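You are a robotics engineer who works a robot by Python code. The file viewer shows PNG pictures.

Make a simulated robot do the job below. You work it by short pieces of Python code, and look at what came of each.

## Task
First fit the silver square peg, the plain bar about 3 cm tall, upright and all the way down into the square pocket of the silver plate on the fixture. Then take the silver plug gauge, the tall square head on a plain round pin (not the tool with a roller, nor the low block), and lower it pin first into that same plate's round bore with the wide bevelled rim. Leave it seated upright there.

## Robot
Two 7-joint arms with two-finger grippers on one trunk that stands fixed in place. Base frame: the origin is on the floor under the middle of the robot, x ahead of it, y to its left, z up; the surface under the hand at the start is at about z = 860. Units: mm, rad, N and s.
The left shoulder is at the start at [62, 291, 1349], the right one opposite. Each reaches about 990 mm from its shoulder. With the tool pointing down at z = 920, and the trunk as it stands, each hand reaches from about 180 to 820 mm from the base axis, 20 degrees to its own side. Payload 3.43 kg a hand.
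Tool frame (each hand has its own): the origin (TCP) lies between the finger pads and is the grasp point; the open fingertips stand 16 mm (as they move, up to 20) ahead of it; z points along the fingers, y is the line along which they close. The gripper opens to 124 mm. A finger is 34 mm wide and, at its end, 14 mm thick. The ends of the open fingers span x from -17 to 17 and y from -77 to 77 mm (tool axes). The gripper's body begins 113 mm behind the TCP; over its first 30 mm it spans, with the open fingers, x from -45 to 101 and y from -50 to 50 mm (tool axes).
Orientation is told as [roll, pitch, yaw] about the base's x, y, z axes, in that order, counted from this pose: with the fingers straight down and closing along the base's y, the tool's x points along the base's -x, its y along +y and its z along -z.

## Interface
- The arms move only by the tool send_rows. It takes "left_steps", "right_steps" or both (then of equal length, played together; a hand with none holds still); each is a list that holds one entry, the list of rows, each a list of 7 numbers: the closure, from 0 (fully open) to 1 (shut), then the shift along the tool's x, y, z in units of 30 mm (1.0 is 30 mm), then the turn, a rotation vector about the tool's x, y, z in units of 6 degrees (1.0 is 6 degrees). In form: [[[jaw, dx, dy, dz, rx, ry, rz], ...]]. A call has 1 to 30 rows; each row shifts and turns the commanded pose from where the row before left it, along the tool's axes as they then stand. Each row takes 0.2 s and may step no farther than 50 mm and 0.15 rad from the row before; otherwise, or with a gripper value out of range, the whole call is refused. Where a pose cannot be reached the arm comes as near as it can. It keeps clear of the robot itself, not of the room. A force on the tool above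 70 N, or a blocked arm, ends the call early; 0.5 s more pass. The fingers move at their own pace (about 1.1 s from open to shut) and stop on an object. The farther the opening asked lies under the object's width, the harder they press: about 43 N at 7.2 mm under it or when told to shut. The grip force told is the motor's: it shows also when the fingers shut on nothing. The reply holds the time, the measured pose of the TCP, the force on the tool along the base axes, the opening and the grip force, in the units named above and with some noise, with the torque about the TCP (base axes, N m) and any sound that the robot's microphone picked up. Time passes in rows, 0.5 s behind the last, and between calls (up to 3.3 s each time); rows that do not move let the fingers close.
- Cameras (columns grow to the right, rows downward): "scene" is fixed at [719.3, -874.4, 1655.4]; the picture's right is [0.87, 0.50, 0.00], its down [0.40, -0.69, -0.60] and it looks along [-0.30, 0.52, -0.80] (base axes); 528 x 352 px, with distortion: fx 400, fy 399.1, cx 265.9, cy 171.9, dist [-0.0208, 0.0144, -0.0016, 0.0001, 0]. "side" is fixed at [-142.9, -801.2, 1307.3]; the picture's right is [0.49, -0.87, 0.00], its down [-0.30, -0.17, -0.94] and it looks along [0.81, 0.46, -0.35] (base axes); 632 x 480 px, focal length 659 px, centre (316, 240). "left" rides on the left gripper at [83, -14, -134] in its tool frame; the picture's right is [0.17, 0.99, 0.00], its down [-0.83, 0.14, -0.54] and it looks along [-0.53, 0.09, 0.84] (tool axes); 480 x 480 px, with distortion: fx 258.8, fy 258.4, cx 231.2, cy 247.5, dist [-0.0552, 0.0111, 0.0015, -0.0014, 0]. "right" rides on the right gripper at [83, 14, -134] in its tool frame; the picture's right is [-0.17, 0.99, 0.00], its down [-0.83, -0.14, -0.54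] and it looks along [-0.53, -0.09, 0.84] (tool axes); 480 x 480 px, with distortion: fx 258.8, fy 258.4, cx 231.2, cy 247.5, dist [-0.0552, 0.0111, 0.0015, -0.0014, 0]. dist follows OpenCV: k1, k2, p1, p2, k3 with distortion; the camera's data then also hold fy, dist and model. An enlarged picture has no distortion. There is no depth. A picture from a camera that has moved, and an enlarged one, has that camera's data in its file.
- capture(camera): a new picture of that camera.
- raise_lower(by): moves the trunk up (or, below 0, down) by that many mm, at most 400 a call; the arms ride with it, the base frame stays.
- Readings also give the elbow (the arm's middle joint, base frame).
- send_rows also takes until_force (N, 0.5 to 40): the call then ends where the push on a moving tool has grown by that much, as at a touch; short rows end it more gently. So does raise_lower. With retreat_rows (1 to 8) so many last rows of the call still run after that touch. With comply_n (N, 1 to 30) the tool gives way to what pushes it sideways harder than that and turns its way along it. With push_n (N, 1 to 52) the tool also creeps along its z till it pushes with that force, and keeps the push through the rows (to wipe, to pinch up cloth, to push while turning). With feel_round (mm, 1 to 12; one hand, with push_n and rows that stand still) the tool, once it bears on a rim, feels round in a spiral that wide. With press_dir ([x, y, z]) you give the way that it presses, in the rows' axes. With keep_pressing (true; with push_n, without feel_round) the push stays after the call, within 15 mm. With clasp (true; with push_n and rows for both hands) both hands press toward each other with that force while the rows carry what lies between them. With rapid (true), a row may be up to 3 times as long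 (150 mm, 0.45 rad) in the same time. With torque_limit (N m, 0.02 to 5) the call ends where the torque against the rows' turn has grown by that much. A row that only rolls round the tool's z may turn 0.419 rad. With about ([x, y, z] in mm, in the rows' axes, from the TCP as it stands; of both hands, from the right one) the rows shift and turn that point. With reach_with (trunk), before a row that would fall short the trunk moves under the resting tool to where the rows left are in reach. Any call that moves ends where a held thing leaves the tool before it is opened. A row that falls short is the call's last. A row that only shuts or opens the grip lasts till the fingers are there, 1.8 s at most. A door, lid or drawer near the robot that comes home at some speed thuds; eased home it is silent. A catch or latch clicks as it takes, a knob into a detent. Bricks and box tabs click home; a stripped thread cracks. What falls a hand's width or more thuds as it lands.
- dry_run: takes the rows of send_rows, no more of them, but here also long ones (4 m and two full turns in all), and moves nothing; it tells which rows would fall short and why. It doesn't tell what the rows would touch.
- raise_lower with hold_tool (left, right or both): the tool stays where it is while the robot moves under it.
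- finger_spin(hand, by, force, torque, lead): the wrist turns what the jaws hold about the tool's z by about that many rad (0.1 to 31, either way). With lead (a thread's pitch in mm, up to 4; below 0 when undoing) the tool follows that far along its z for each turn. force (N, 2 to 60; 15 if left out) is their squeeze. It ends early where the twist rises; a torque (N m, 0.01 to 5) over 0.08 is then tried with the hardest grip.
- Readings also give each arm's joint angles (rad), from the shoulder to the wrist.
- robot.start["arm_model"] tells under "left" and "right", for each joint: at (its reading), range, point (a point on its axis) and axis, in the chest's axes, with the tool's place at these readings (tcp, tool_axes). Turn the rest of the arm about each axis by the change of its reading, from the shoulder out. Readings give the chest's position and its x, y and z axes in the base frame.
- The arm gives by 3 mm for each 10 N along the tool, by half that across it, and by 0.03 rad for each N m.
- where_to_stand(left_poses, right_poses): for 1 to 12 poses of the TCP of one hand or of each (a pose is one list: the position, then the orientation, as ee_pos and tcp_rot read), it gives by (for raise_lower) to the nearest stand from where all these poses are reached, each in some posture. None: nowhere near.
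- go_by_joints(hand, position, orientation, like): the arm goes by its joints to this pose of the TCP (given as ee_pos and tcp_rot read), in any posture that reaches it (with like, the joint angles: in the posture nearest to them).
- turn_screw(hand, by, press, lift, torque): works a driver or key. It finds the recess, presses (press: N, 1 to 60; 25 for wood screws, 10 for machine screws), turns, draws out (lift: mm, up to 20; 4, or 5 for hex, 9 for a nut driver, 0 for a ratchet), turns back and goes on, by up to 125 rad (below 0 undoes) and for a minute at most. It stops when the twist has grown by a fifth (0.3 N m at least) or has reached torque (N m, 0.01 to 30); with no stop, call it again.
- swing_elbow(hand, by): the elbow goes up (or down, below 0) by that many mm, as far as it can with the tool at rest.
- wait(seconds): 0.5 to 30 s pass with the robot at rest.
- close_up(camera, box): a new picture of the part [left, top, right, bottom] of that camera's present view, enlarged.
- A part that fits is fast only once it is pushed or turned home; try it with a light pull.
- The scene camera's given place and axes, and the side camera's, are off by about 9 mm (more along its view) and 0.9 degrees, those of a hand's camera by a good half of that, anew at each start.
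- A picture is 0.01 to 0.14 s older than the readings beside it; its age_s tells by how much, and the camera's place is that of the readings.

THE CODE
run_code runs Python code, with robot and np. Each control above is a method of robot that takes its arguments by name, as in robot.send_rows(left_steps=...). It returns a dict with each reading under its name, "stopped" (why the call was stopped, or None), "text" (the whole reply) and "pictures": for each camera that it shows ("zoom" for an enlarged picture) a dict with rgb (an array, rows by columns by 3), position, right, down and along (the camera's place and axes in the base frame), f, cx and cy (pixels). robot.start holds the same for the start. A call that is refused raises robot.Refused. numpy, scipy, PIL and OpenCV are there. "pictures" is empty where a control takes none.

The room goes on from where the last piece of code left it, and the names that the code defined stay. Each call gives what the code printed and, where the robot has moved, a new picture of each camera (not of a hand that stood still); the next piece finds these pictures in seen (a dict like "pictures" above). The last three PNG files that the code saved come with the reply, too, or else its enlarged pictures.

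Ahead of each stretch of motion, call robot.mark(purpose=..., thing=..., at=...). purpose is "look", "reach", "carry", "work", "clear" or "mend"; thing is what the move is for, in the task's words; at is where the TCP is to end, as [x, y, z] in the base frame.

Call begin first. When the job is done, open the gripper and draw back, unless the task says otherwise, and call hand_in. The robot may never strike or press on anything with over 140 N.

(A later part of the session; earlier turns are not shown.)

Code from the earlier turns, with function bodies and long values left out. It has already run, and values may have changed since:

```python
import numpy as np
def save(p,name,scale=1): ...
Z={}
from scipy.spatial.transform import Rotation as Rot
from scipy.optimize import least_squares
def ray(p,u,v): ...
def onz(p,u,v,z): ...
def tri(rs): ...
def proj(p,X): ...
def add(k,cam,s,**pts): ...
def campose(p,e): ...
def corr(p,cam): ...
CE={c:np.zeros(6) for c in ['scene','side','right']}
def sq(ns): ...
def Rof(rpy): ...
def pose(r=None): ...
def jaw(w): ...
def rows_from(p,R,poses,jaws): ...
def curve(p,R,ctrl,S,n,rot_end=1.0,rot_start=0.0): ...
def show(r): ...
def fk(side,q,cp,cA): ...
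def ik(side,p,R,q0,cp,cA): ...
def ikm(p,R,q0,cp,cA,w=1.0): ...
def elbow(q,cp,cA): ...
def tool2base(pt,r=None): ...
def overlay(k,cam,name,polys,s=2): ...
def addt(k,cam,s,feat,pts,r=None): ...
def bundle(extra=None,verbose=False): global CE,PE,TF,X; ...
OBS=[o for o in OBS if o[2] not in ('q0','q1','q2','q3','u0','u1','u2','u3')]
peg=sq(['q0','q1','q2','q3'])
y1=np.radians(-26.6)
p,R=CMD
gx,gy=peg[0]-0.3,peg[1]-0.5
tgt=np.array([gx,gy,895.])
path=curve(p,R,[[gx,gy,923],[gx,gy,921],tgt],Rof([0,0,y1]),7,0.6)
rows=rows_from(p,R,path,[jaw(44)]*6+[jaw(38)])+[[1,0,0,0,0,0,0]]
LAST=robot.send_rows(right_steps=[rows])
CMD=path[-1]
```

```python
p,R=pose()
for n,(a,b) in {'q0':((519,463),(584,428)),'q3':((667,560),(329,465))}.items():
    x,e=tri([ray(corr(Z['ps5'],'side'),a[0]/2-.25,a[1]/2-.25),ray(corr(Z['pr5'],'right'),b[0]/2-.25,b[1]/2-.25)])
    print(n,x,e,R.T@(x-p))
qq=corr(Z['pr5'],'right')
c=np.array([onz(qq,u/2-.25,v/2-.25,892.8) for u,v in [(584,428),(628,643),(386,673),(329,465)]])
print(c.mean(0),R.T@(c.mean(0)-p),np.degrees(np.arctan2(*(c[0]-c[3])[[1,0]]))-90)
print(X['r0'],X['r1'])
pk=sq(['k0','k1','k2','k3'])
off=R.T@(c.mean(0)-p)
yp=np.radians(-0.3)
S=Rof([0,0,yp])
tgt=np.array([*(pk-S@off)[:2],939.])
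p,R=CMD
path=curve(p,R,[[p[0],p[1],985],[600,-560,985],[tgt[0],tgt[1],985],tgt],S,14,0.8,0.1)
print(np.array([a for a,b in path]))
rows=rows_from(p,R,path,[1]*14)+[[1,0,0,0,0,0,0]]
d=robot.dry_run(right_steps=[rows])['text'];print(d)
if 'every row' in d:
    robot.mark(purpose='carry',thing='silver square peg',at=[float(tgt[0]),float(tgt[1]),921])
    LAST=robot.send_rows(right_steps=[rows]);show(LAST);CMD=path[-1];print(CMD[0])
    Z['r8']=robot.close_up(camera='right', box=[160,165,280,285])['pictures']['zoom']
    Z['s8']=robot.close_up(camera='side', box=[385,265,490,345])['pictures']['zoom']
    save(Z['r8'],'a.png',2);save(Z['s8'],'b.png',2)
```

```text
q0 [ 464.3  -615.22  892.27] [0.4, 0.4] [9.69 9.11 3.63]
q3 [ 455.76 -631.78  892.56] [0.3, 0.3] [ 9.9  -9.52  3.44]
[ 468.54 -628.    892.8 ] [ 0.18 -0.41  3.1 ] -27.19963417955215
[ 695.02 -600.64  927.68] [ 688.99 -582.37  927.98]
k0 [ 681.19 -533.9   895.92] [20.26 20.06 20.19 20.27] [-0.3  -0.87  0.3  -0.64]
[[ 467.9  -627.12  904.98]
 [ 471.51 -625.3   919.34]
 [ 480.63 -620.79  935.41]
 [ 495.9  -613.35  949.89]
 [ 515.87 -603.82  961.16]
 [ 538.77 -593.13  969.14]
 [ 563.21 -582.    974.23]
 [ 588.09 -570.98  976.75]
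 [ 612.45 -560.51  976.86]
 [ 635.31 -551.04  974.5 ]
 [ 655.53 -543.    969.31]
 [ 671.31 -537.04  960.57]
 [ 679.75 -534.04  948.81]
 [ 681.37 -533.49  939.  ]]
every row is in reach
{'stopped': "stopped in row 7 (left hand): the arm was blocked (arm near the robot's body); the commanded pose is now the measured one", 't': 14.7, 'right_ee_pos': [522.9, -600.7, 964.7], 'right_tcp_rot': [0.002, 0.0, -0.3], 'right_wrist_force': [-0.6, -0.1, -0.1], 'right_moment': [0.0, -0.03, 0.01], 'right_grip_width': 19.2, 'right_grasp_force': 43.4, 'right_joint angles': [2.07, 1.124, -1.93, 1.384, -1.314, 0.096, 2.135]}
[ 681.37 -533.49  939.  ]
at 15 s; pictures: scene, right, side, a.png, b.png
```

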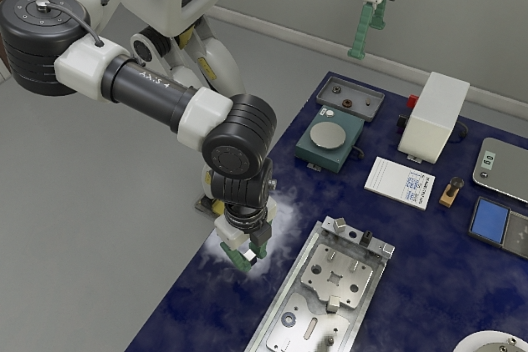

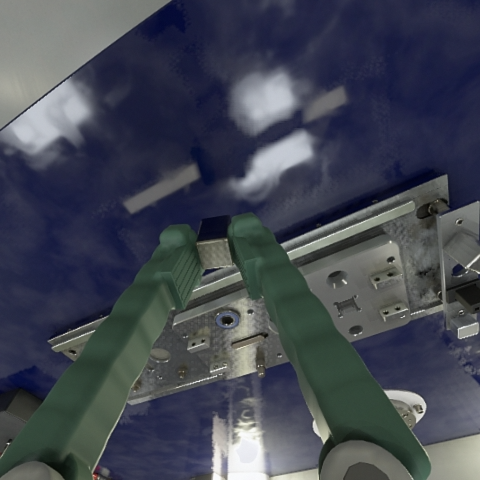

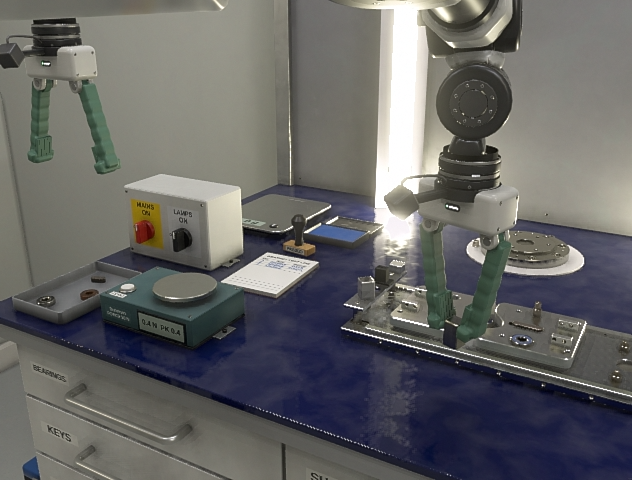

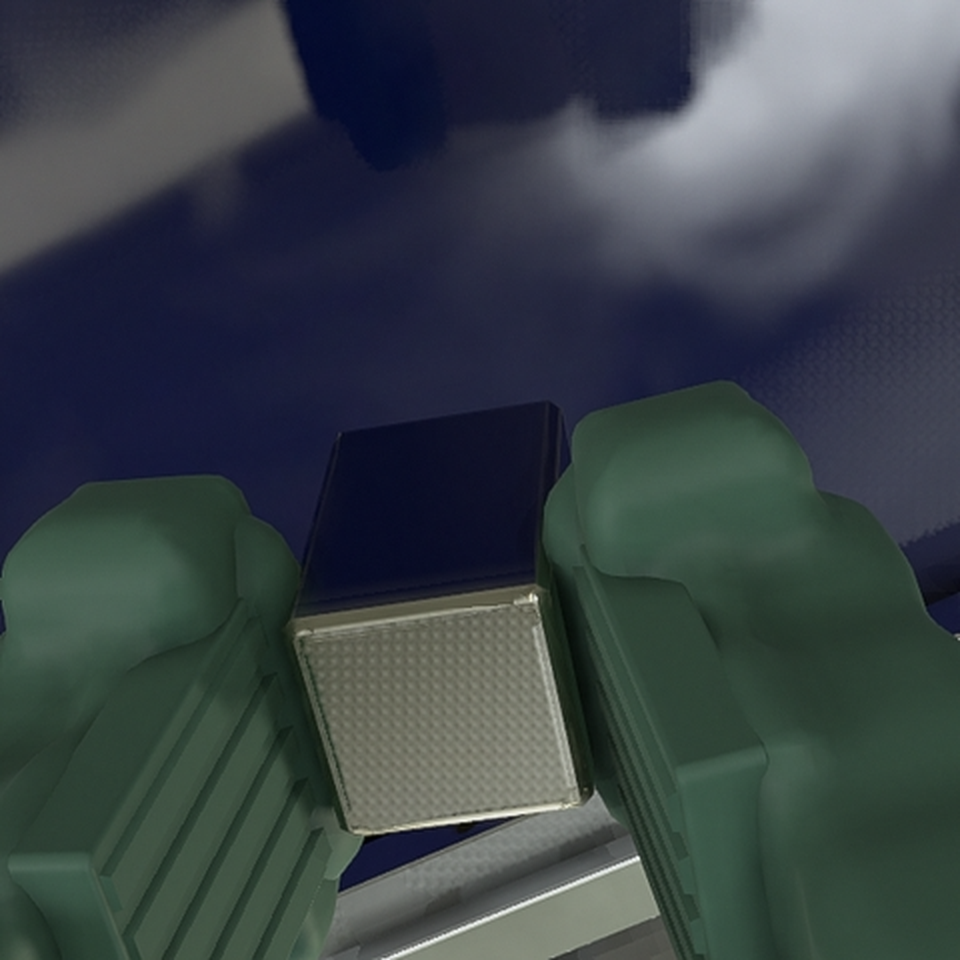

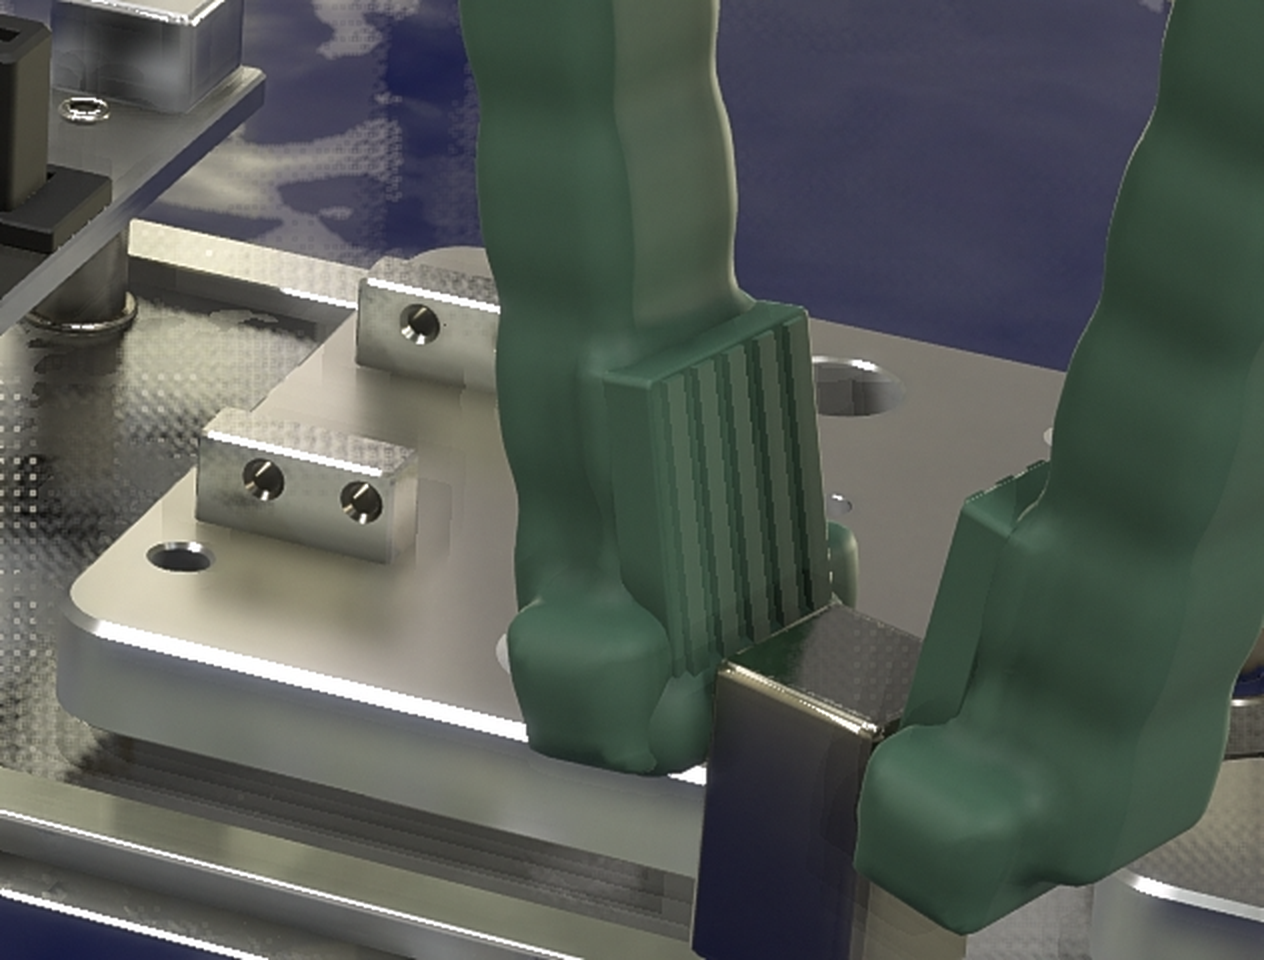

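```python
print(LAST['text'])
Z['r9']=robot.close_up(camera='right', box=[300,245,410,355])['pictures']['zoom']
Z['r10']=robot.close_up(camera='right', box=[390,200,480,290])['pictures']['zoom']
save(Z['r9'],'a.png',2);save(Z['r10'],'b.png',2)
cp=np.array(LAST['chest position']);cA=LAST['chest axes']
for t in [[512,-7,1084],[505,60,1084],[500,110,1084]]:
    print(t,*ik('left',np.array(t),Rof([0,0,0]),np.array(LAST['left_joint angles']),cp,cA))
print(robot.dry_run(left_steps=[[[0,0.4,3.5,0,0,0,0]]])['text'])
```

```text
t: 14.7
left_ee_pos: [512.2, -8.6, 1085.4]
left_tcp_rot: [0.001, -0.001, 0.0]
left_wrist_force: [-0.7, 0.0, 0.2]
left_moment: [0.0, -0.05, 0.0]
left_grip_width: 123.8
left_grasp_force: 0.1
left_joint angles: [2.492, -0.079, -2.121, 1.614, -0.956, 0.497, -3.011]
left_elbow: [399.6, 233.5, 1522.0]
right_ee_pos: [522.9, -600.7, 964.7]
right_tcp_rot: [0.002, 0.0, -0.3]
right_wrist_force: [-0.6, -0.1, -0.1]
right_moment: [0.0, -0.03, 0.01]
right_grip_width: 19.2
right_grasp_force: 43.4
right_joint angles: [2.07, 1.124, -1.93, 1.384, -1.314, 0.096, 2.135]
right_elbow: [253.5, -625.2, 1354.9]
right joints allow a turn about the tool's z of: [0.873, -5.236]
trunk travel left (down, up): [-502.0, 89.0]
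chest position: [42.8, -1.5, 1355.6]
chest axes: [[0.9224, 0.0004, -0.3863], [-0.0001, 1.0, 0.0009], [0.3863, -0.0008, 0.9224]]
stops so far: 2
stopped in row 7 (left hand): the arm was blocked (arm near the robot's body); the commanded pose is now the measured one
[512, -7, 1084] [ 2.5  -0.08 -2.14  1.62 -0.93  0.5  -3.  ] 4.3612809357408176e-05
[505, 60, 1084] [ 2.57  0.05 -2.22  1.8  -0.85  0.46 -3.  ] 0.00021159819571415592
[500, 110, 1084] [ 2.66  0.11 -2.37  1.91 -0.71  0.45 -3.  ] 0.0005473199959067924
every row is in reach
at 15 s; pictures: scene, side, a.png, b.png
```

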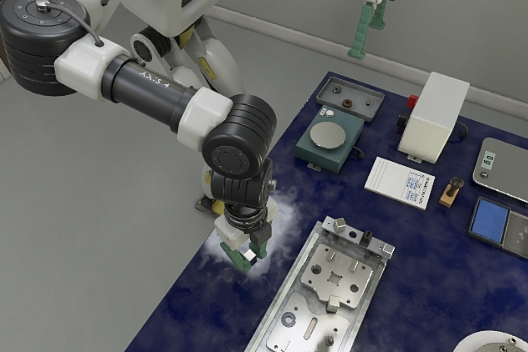

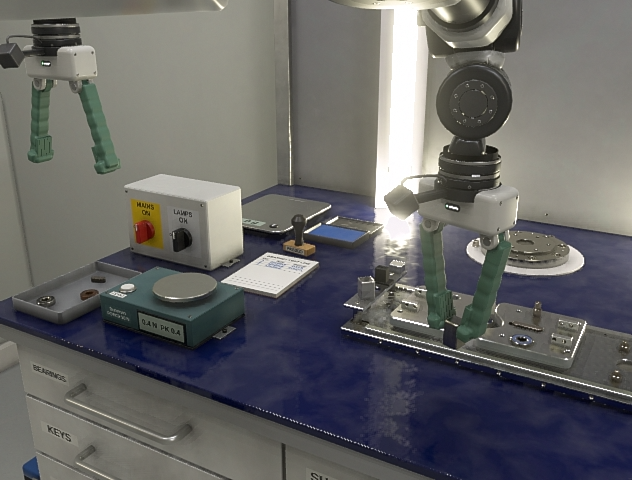

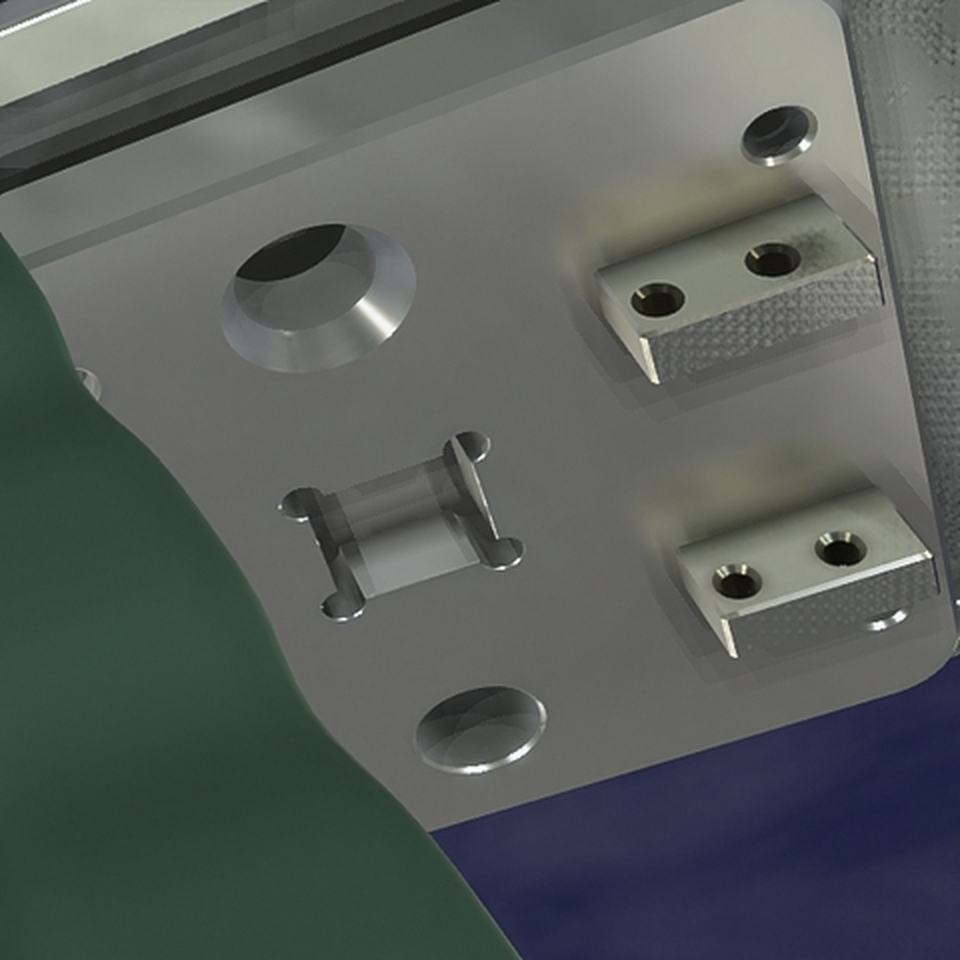

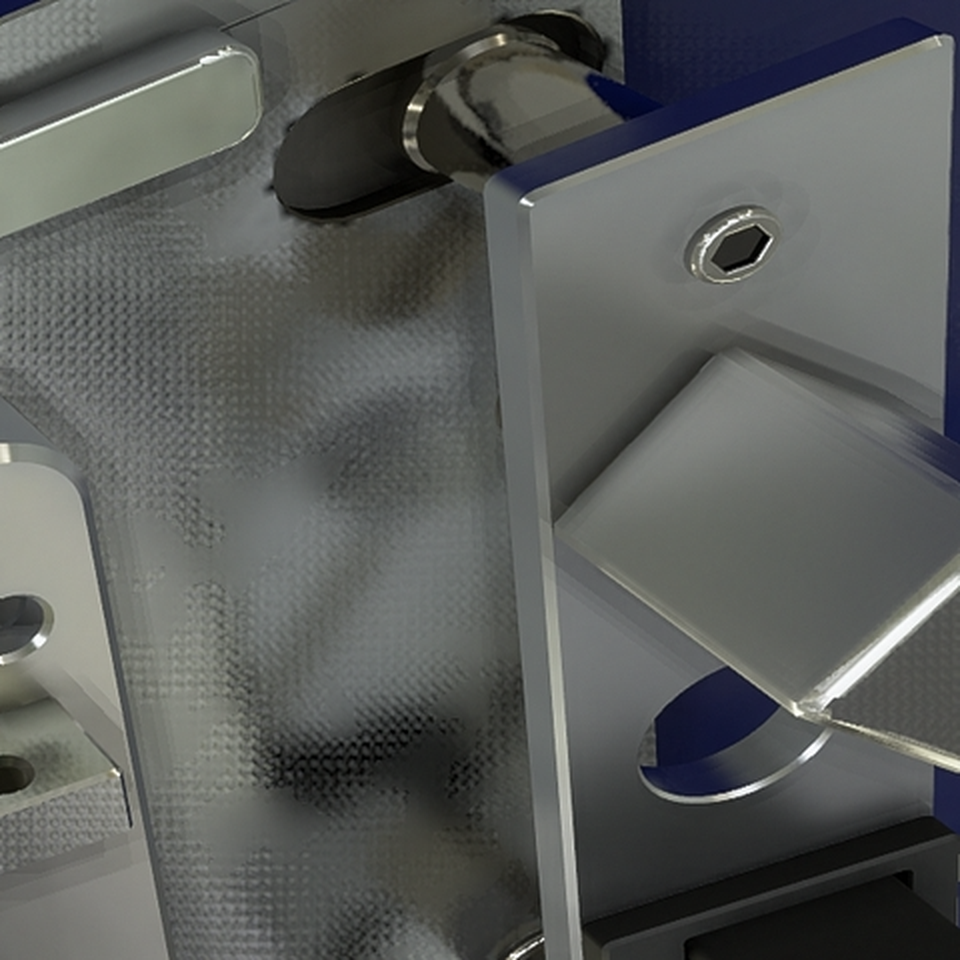

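```python
add('r9','right',2,A=(779,135),bore=(318,298),bore2=(481,730),k0=(303,504),k1=(467,447),k2=(500,552),k3=(343,606))
add('r10','right',2,S1=(737,246),g3=(797,714))
bundle()
pk=sq(['k0','k1','k2','k3']);sq(['g0','g1','g2','g3']);print(X['bore'])
for a,b in [('A','C'),('B','D'),('bore','bore2'),('S1','S2'),('B','A'),('E','A'),('F','C')]:
    e=X[b]-X[a];print(a,b,np.linalg.norm(e),(np.degrees(np.arctan2(e[1],e[0]))+45)%90-45)
yp=np.radians(0.0)
S=Rof([0,0,yp])
tgt=np.array([*(pk-S@off)[:2],939.])
p,R=pose()
path=curve(p,R,[[600,-565,975],[tgt[0],tgt[1],975],tgt],S,10,0.75)
rows=rows_from(p,R,path,[1]*10)+[[1,0,0,0,0,0,0]]
pl,Rl=np.array(LAST['left_ee_pos']),Rof(LAST['left_tcp_rot'])
lpath=curve(pl,Rl,[pl+[-5,90,0]],Rof([0,0,-0.2]),8)
lrows=rows_from(pl,Rl,lpath,[0]*8)+[[0]*7]*3
d=robot.dry_run(right_steps=[rows],left_steps=[lrows])['text'];print(d)
if 'every row' in d:
    robot.mark(purpose='carry',thing='silver square peg',at=[float(tgt[0]),float(tgt[1]),921])
    LAST=robot.send_rows(right_steps=[rows],left_steps=[lrows]);print(LAST['text']);CMD=path[-1];print(CMD[0])
    Z['r8']=robot.close_up(camera='right', box=[160,165,280,285])['pictures']['zoom']
    Z['s8']=robot.close_up(camera='side', box=[385,265,490,345])['pictures']['zoom']
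    save(Z['r8'],'a.png',2);save(Z['s8'],'b.png',2)
```

```text
rms 0.515046998084318 max 1.9245709309540757 tool [-3.08 -1.77 -3.4  -0.74 -6.8  -0.43 -5.67 -1.84  3.82  3.99  1.51  2.95
  1.23  6.45 -0.32  0.93  0.29 -0.85  1.74  0.97  2.35  2.71  4.55  0.88
  5.44  0.21 -0.42 -1.23 -2.25 -2.45 -2.93 -2.27] {'pad44': array([ 12.38,  27.3 , -22.62]), 'piv': array([  14.58,   38.16, -108.3 ])}
scene [ -2.4   -3.75 -12.08] [0.55 0.06 0.47]
side [-0.35 -1.35  4.08] [ 0.55 -0.33  0.35]
right [10.2  -5.58  9.27] [ 0.45 -0.23  0.72]
k0 [ 680.89 -534.41  896.59] [20.21 20.   20.12 20.22] [-0.18 -0.97  0.44 -0.7 ]
g0 [ 643.05 -429.27  932.56] [19.2  19.1  19.37 19.12] [43.36 42.72 43.44 42.22]
[ 639.61 -534.22  896.57]
A C 82.73854068797856 -0.11841775503172869
B D 82.76893333129101 -0.193763826981737
bore bore2 83.23205778262658 -0.09564637433919643
S1 S2 118.12507640731852 -0.2023853310663739
B A 81.13686662238302 -0.23703110647673498
E A 143.52092988037361 -0.12298900900918852
F C 143.60025171814073 -0.33809903623520654
left hand would fall short: row 6, 7, 8 (row 6: the arm would meet the robot's body; short by 12.0 mm and 0.017 rad; another posture of the arm reaches the last pose; with reach_with the robot looks for a place from which the rows are in reach)
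at 15 s; pictures: scene, side
```

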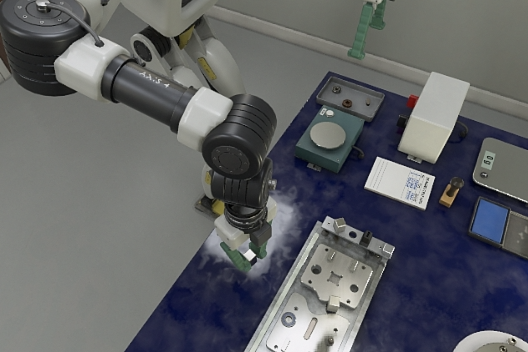

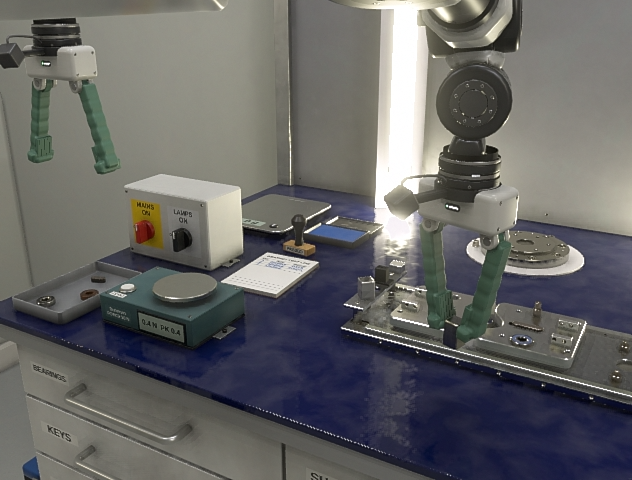

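```python
def ltest(d,yaw=0,n=8):
    lp=curve(pl,Rl,[pl+d],Rof([0,0,yaw]),n);lr=rows_from(pl,Rl,lp,[0]*n)
    return robot.dry_run(left_steps=[lr])['text']
for d,yw in [([0,0,20],0),([0,0,60],0),([0,0,-60],0),([-20,0,0],0),([-60,0,0],0),([60,0,0],0),([0,-30,0],0),([0,-60,0],0),([0,60,0],0),([0,120,0],0),([0,200,0],0),([0,0,0],-.3),([0,0,0],.15),([50,90,0],0),([50,90,-30],-.2),([40,150,-40],0)]:
    print(d,yw,ltest(np.array(d,float),yw)[:150])
```

```text
[0, 0, 20] 0 every row is in reach
[0, 0, 60] 0 every row is in reach
[0, 0, -60] 0 left hand would fall short: row 3, 4, 5, 6, 7, 8 (row 3: the arm would meet the robot's body; short by 9.0 mm and 0.0 rad; the last pose is in reach w
[-20, 0, 0] 0 every row is in reach
[-60, 0, 0] 0 every row is in reach
[60, 0, 0] 0 left hand would fall short: row 1, 2, 3, 4, 5, 6, 7, 8 (row 1: the arm would meet the robot's body; short by 3.0 mm and 0.0 rad; another posture of th
[0, -30, 0] 0 left hand would fall short: row 2, 3, 4, 5, 6, 7 (row 2: the arm would meet the robot's body; short by 4.0 mm and 0.0 rad; the last pose is in reach w
[0, -60, 0] 0 left hand would fall short: row 2, 3, 4, 5, 6, 7, 8 (row 2: the arm would meet the robot's body; short by 7.0 mm and 0.0 rad; the last pose is in reac
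[0, 60, 0] 0 every row is in reach
[0, 120, 0] 0 every row is in reach
[0, 200, 0] 0 left hand would fall short: row 6, 7, 8 (row 6: joint 3, 7 at its end (1 is at the shoulder); short by 8.0 mm and 0.0 rad; another posture of the arm 
[0, 0, 0] -0.3 every row is in reach
[0, 0, 0] 0.15 every row is in reach
[50, 90, 0] 0 every row is in reach
[50, 90, -30] -0.2 left hand would fall short: row 1, 2, 3, 4, 5, 6, 7, 8 (row 1: the arm would meet the robot's body; short by 4.0 mm and 0.0 rad; another posture of th
[40, 150, -40] 0 left hand would fall short: row 7, 8 (row 7: joint 3, 7 at its end (1 is at the shoulder); short by 20.0 mm and 0.0 rad; another posture of the arm re
at 15 s; pictures: scene, side
```

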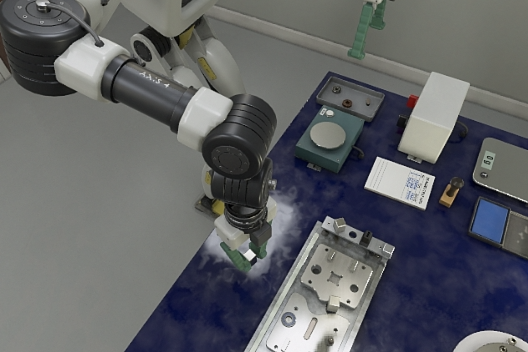

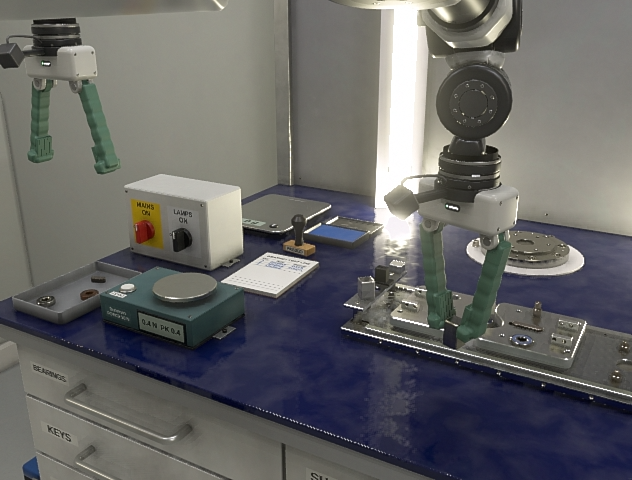

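```python
dl=np.array([-45,45,20.])
lpath=curve(pl,Rl,[pl+dl],Rof([0,0,0]),6)
lrows=rows_from(pl,Rl,lpath,[0]*6)
ok=True
for e in [[20,0,0],[0,-20,0],[0,0,-20],[12,-12,-12],[-12,12,12]]:
    t=robot.dry_run(left_steps=[lrows+rows_from(*lpath[-1],[(lpath[-1][0]+e,lpath[-1][1])],[0])])['text'];print(e,t[:120]);ok&='every row' in t
lrows=lrows+[[0]*7]*5
d=robot.dry_run(right_steps=[rows],left_steps=[lrows])['text'];print(d)
if ok and 'every row' in d:
    robot.mark(purpose='carry',thing='silver square peg',at=[float(tgt[0]),float(tgt[1]),921])
    LAST=robot.send_rows(right_steps=[rows],left_steps=[lrows]);print(LAST['text']);CMD=path[-1];print(CMD[0])
    Z['r8']=robot.close_up(camera='right', box=[160,165,280,285])['pictures']['zoom']
    Z['s8']=robot.close_up(camera='side', box=[385,265,490,345])['pictures']['zoom']
    save(Z['r8'],'a.png',2);save(Z['s8'],'b.png',2)
```

```text
[20, 0, 0] every row is in reach
[0, -20, 0] every row is in reach
[0, 0, -20] every row is in reach
[12, -12, -12] every row is in reach
[-12, 12, 12] every row is in reach
every row is in reach
t: 17.4
left_ee_pos: [467.6, 37.0, 1103.9]
left_tcp_rot: [0.001, 0.001, 0.0]
left_wrist_force: [-0.9, 0.2, 0.4]
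left_moment: [0.02, -0.03, 0.0]
left_grip_width: 123.8
left_grasp_force: 0.1
left_joint angles: [2.546, 0.059, -2.075, 1.866, -0.965, 0.431, -2.923]
left_elbow: [388.4, 282.3, 1551.0]
right_ee_pos: [681.5, -532.0, 939.6]
right_tcp_rot: [-0.004, 0.0, -0.002]
right_wrist_force: [-0.5, -0.9, -0.1]
right_moment: [-0.02, -0.02, -0.05]
right_grip_width: 19.2
right_grasp_force: 43.6
right_joint angles: [1.929, 0.494, -2.155, 0.508, -1.22, 0.496, 1.686]
right_elbow: [411.4, -449.5, 1319.0]
left joints allow a turn about the tool's z of: [0.175, -5.934]
right joints allow a turn about the tool's z of: [1.396, -5.061]
trunk travel left (down, up): [-502.0, 89.0]
chest position: [41.9, 0.3, 1359.1]
chest axes: [[0.9244, 0.0, -0.3815], [0.0, 1.0, -0.0002], [0.3815, 0.0002, 0.9244]]
stops so far: 2
[ 681.06 -534.    939.  ]
at 17 s; pictures: scene, right, left, side, a.png, b.png
```

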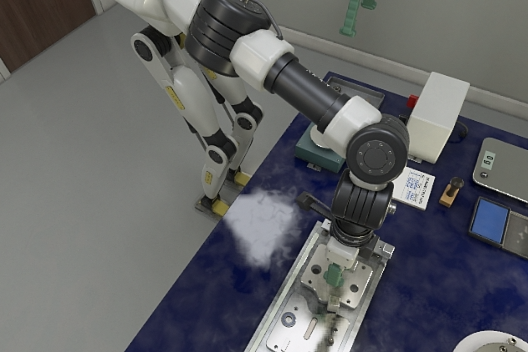

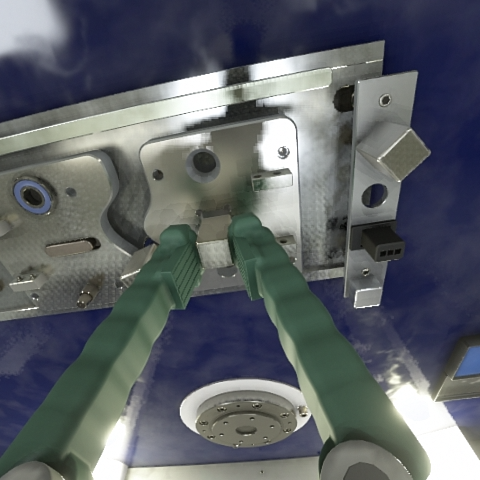

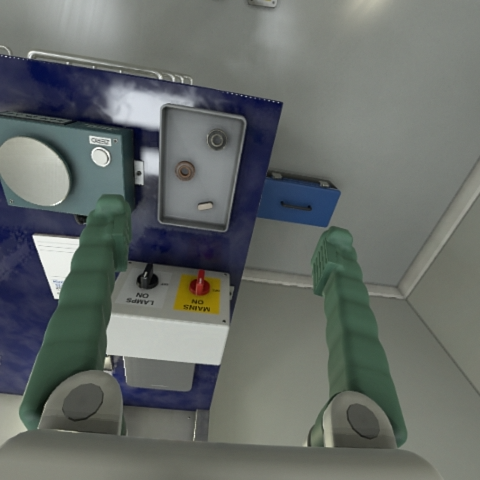

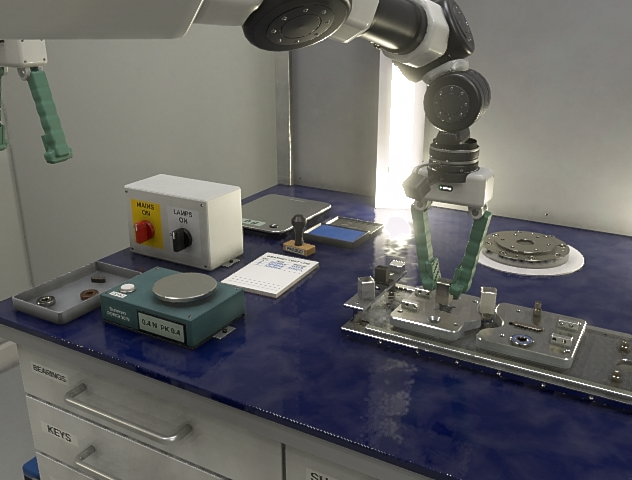

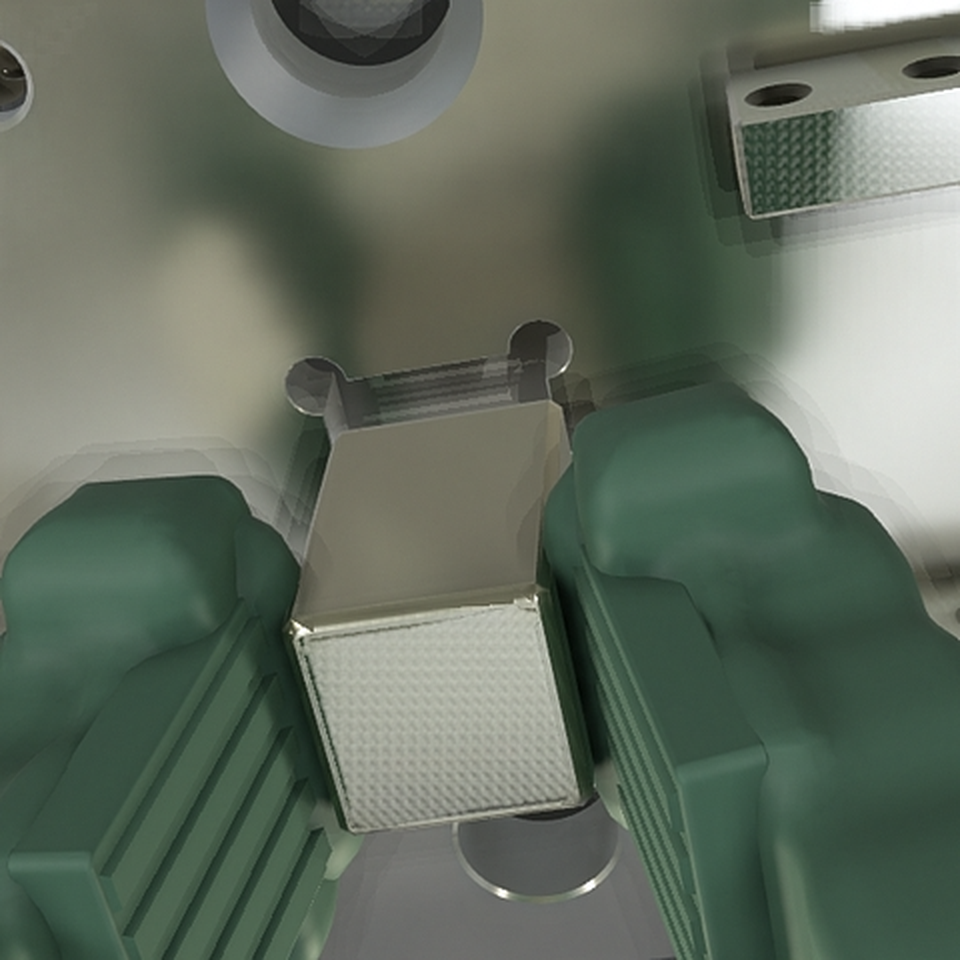

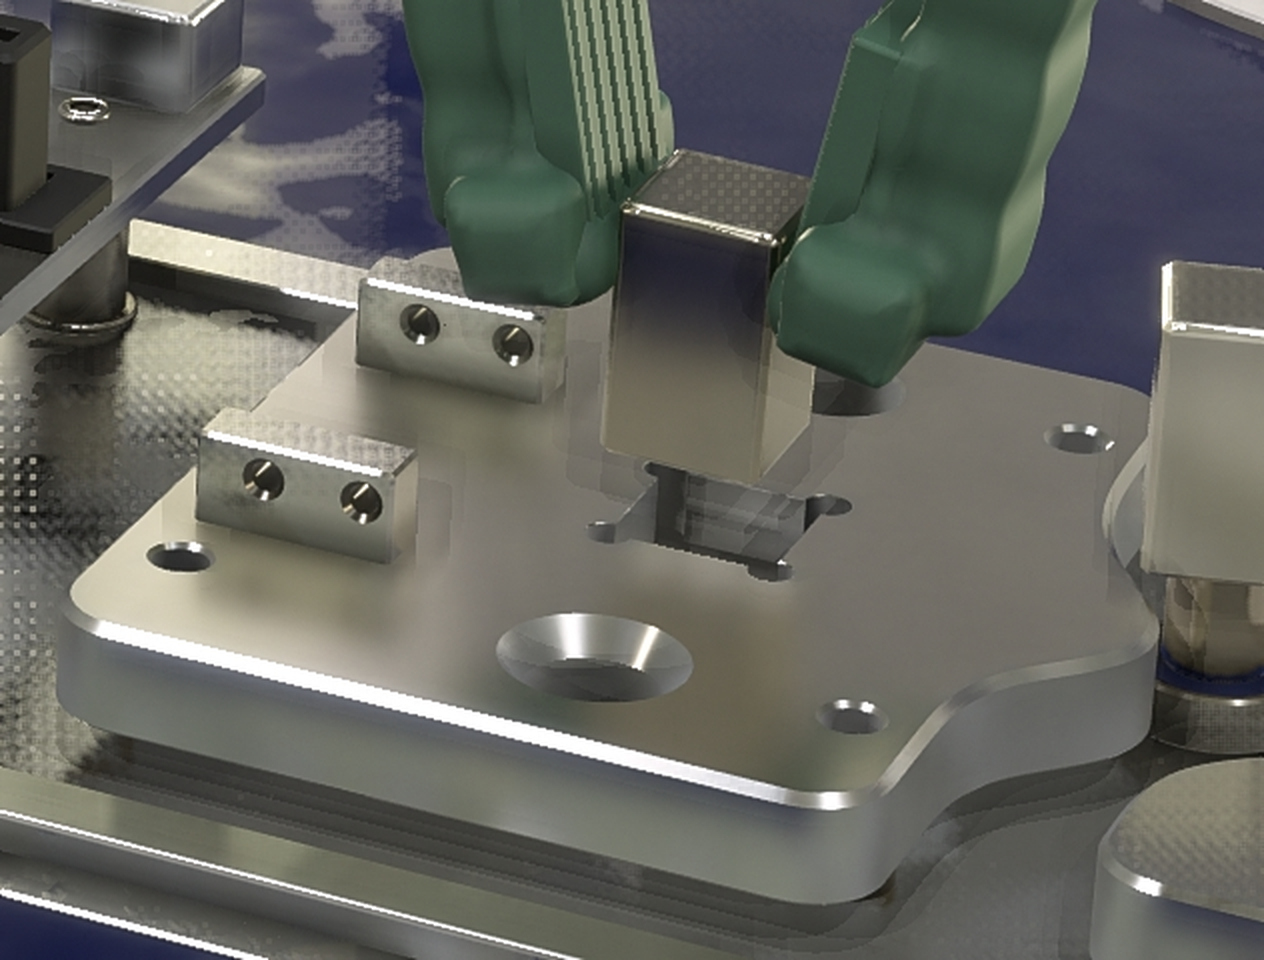

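```python
Z['r11']=robot.close_up(camera='right', box=[140,100,300,260])['pictures']['zoom']
Z['r12']=robot.close_up(camera='right', box=[335,85,455,215])['pictures']['zoom']
Z['r13']=robot.close_up(camera='right', box=[175,190,255,270])['pictures']['zoom']
save(Z['r11'],'a.png',2);save(Z['r12'],'b.png',2);save(Z['r13'],'c.png',2)
print(Z['r8']['position'],Z['r11']['position'],Z['r12']['rgb'].shape)
```

```text
[ 598.9 -517.8 1072. ] [ 598.9 -517.8 1072. ] (480, 480, 3)
at 17 s; pictures: a.png, b.png, c.png
```

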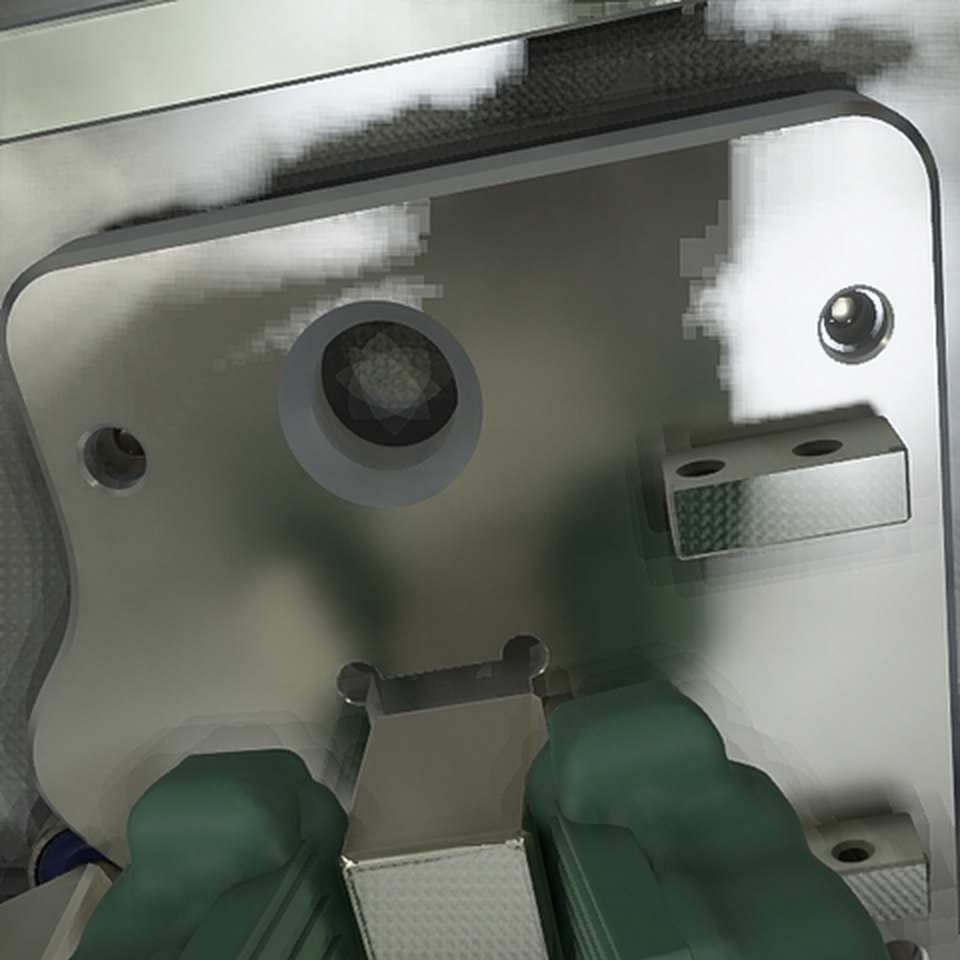

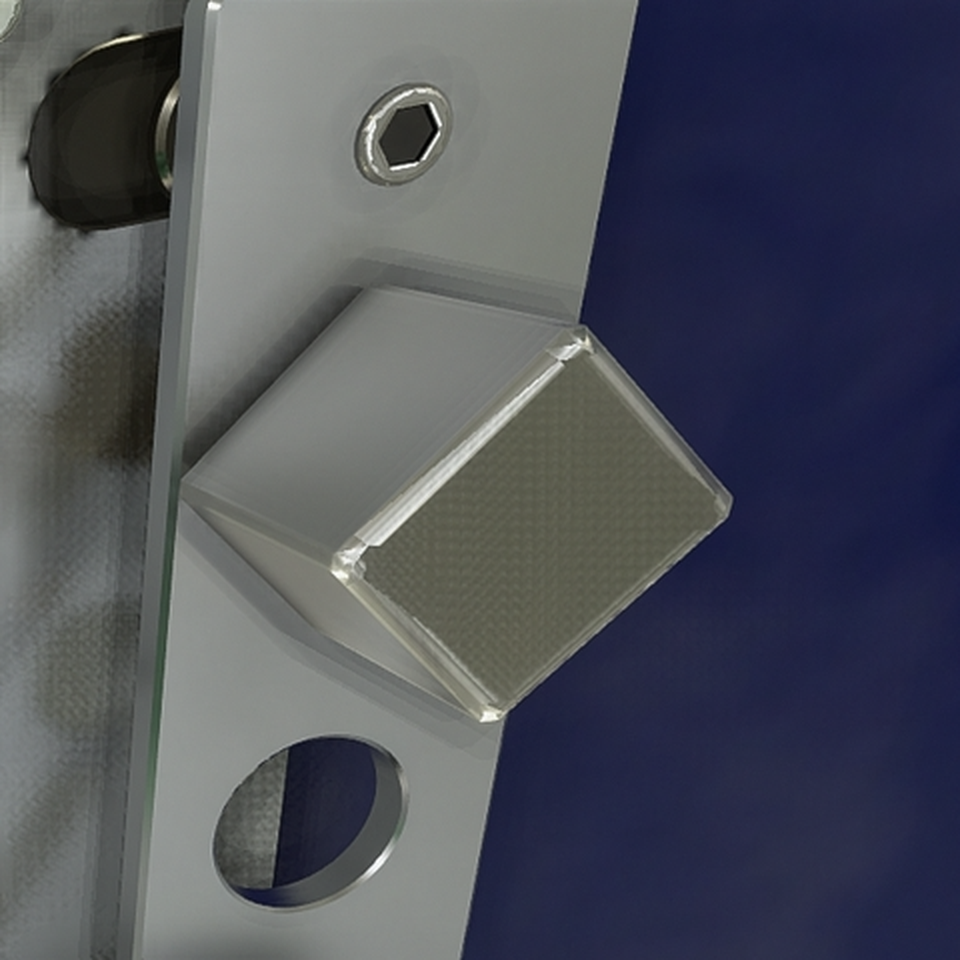

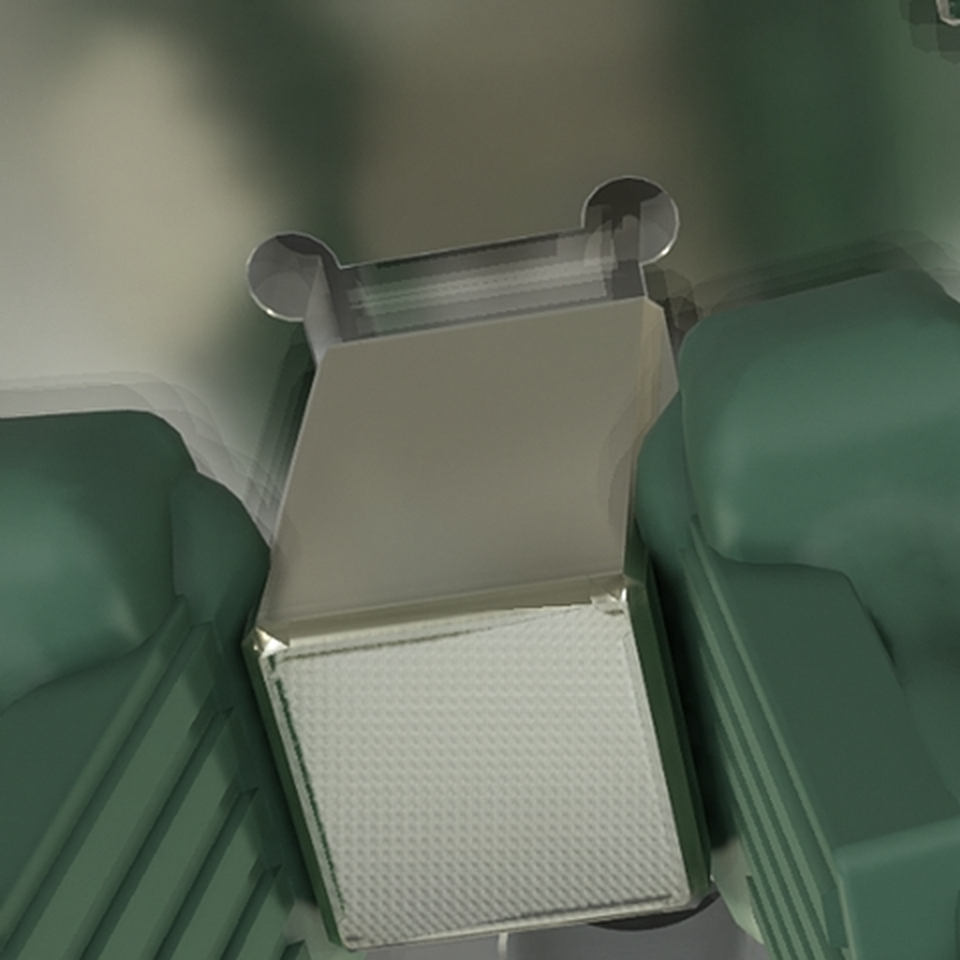

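```python
add('r11','right',2,A=(856,324),B=(114,459),bore=(380,403))
add('r13','right',2,k0=(293,276),k1=(630,220),t0=(634,578),t3=(250,634),t1=(704,902),t2=(341,947),v0=(655,303),v3=(323,352))
add('s8','side',2,t0=(622,209),t3=(777,244),t1=(677,151),v0=(602,448),v3=(758,483))
add('r12','right',2,S1=(408,135),g0=(580,326),g1=(734,507),g2=(487,722),g3=(330,568),H=(311,823))
bundle()
pk=sq(['k0','k1','k2','k3']);gg=sq(['g0','g1','g2','g3']);print(X['bore'],X['H'])
for n in ['k0','k1','t0','t3','t1','v0','v3']: print(n,X[n])
def corrp(k,c):
    o,R=campose(Z[k],CE[c]+(PE[k] if k in PE else 0));q=dict(Z[k]);q.update(position=o,right=R[:,0],down=R[:,1],along=R[:,2]);return q
def fitbox(obs,x0,h=30.5):
    loc={'t0':(-1,1,0),'t1':(1,1,0),'t2':(1,-1,0),'t3':(-1,-1,0),'v0':(-1,1,-1),'v1':(1,1,-1),'v2':(1,-1,-1),'v3':(-1,-1,-1)}
    def pt(x,n):
        l=np.array(loc[n])*[x[6],x[6],x[7]];return x[:3]+Rot.from_rotvec(x[3:6]).apply(l)
    def f(x): return np.concatenate([proj(corrp(k,c),pt(x,n))-[u,v] for k,c,n,u,v in obs])
    s=least_squares(f,np.r_[x0,0,0,0,9.4,h]);x=s.x
    print('top',x[:3],'rot deg',np.degrees(x[3:6]),'half,h',x[6:],'res',np.abs(s.fun).max())
    b=np.mean([pt(x,n) for n in ['v0','v1','v2','v3']],0);print('bottom',b);return x,b
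xb,bot=fitbox([o for o in OBS if o[2] in('t0','t1','t2','t3','v0','v3')],[681,-533,936])
print('bottom - pocket',bot-pk)
q=corrp('r13','right')
e=onz(q,341/2,267/2,pk[2])-onz(q,583/2,229/2,pk[2]);print('pocket edge',np.degrees(np.arctan2(e[1],e[0]))+90,onz(q,462/2,248/2,pk[2]),onz(q,304/2,321/2,pk[2]),onz(q,643/2,266/2,pk[2]))
e=onz(q,330/2,347/2,bot[2])-onz(q,644/2,296/2,bot[2]);print('peg edge',np.degrees(np.arctan2(e[1],e[0]))+90,onz(q,487/2,321/2,bot[2]))
print(PE['r13'])
```

```text
rms 0.5284039857285591 max 2.034275856461875 tool [-3.05 -1.98 -3.48 -0.9  -6.69 -0.36 -5.67 -1.76  3.7   4.11  1.49  3.07
  1.25  6.91 -0.27  0.76  0.24 -0.69  1.75  0.71  2.22  2.5   4.64  0.96
  5.4   0.31 -0.25 -1.57 -1.95 -2.76 -2.61 -2.21] {'pad44': array([ 12.42,  27.39, -22.32]), 'piv': array([  14.79,   38.23, -108.33])}
scene [ -2.53  -4.23 -13.09] [0.52 0.09 0.44]
side [-0.65 -1.63  2.93] [ 0.51 -0.35  0.28]
right [10.21 -5.76  9.08] [ 0.46 -0.23  0.65]
k0 [ 681.45 -533.98  895.86] [20.18 20.   20.16 20.16] [ 0.04 -0.76  0.47 -0.7 ]
g0 [ 643.43 -428.6   931.76] [19.22 19.24 18.96 19.37] [43.06 42.03 43.45 42.78]
[ 639.94 -533.82  895.88] [ 675.87 -427.01  903.99]
k0 [ 671.42 -543.95  895.82]
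k1 [ 671.41 -523.77  895.93]
t0 [ 671.61 -523.09  936.99]
t3 [ 671.72 -541.67  936.47]
t1 [ 690.45 -523.07  937.24]
v0 [ 672.18 -522.41  906.11]
v3 [ 671.94 -541.26  905.98]
top [ 681.04 -532.39  936.84] rot deg [ 1.02 -0.69 -0.15] half,h [ 9.35 30.67] res 1.0302141281085824
bottom [ 681.41 -531.84  906.18]
bottom - pocket [-0.04  2.14 10.32]
pocket edge -0.6005405221071953 [ 671.51 -533.79  895.86] [ 674.44 -543.99  895.86] [ 674.51 -523.62  895.86]
peg edge -0.13164530330091395 [ 671.62 -531.76  906.18]
[-0.2  -0.04 -0.35  0.    0.   -0.  ]
at 17 s; pictures: none, as the robot has not moved
```

```python
p,R=CMD
dR=Rot.from_rotvec(np.radians([-0.9,0,-0.25])).as_matrix()
foot=np.array([0,0,-34.])
S=dR@R
tgt=p+foot-dR@foot+np.array([0.1,-2.1,-7.0])
path=curve(p,R,[[tgt[0],tgt[1],p[2]-2],tgt],S,4,0.7)
rows=rows_from(p,R,path,[1]*4)+[[1,0,0,0,0,0,0]]*2
robot.mark(purpose='carry',thing='silver square peg',at=[float(tgt[0]),float(tgt[1]),920])
LAST=robot.send_rows(right_steps=[rows]);show(LAST);CMD=path[-1];print(CMD[0])
r_=robot.close_up(camera='right', box=[175,190,255,270]);print(r_.keys())
Z['r14']=r_['pictures']['zoom']
Z['s14']=robot.close_up(camera='side', box=[385,265,490,345])['pictures']['zoom']
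save(Z['r14'],'a.png',2);save(Z['s14'],'b.png',2);print(Z['r14']['position'])
```

```text
{'stopped': None, 't': 18.8, 'right_ee_pos': [682.3, -534.6, 931.7], 'right_tcp_rot': [-0.012, 0.002, -0.001], 'right_wrist_force': [-0.7, -0.1, 0.2], 'right_moment': [-0.02, 0.04, 0.02], 'right_grip_width': 19.2, 'right_grasp_force': 43.5, 'right_joint angles': [1.909, 0.471, -2.182, 0.469, -1.208, 0.518, 1.682]}
[ 681.16 -535.56  932.  ]
dict_keys(['stopped', 'text', '5.96 times; it has an f, cx and cy of its own', 'pictures'])
[ 599.8 -518.4 1065.2]
at 19 s; pictures: scene, right, side, a.png, b.png
```

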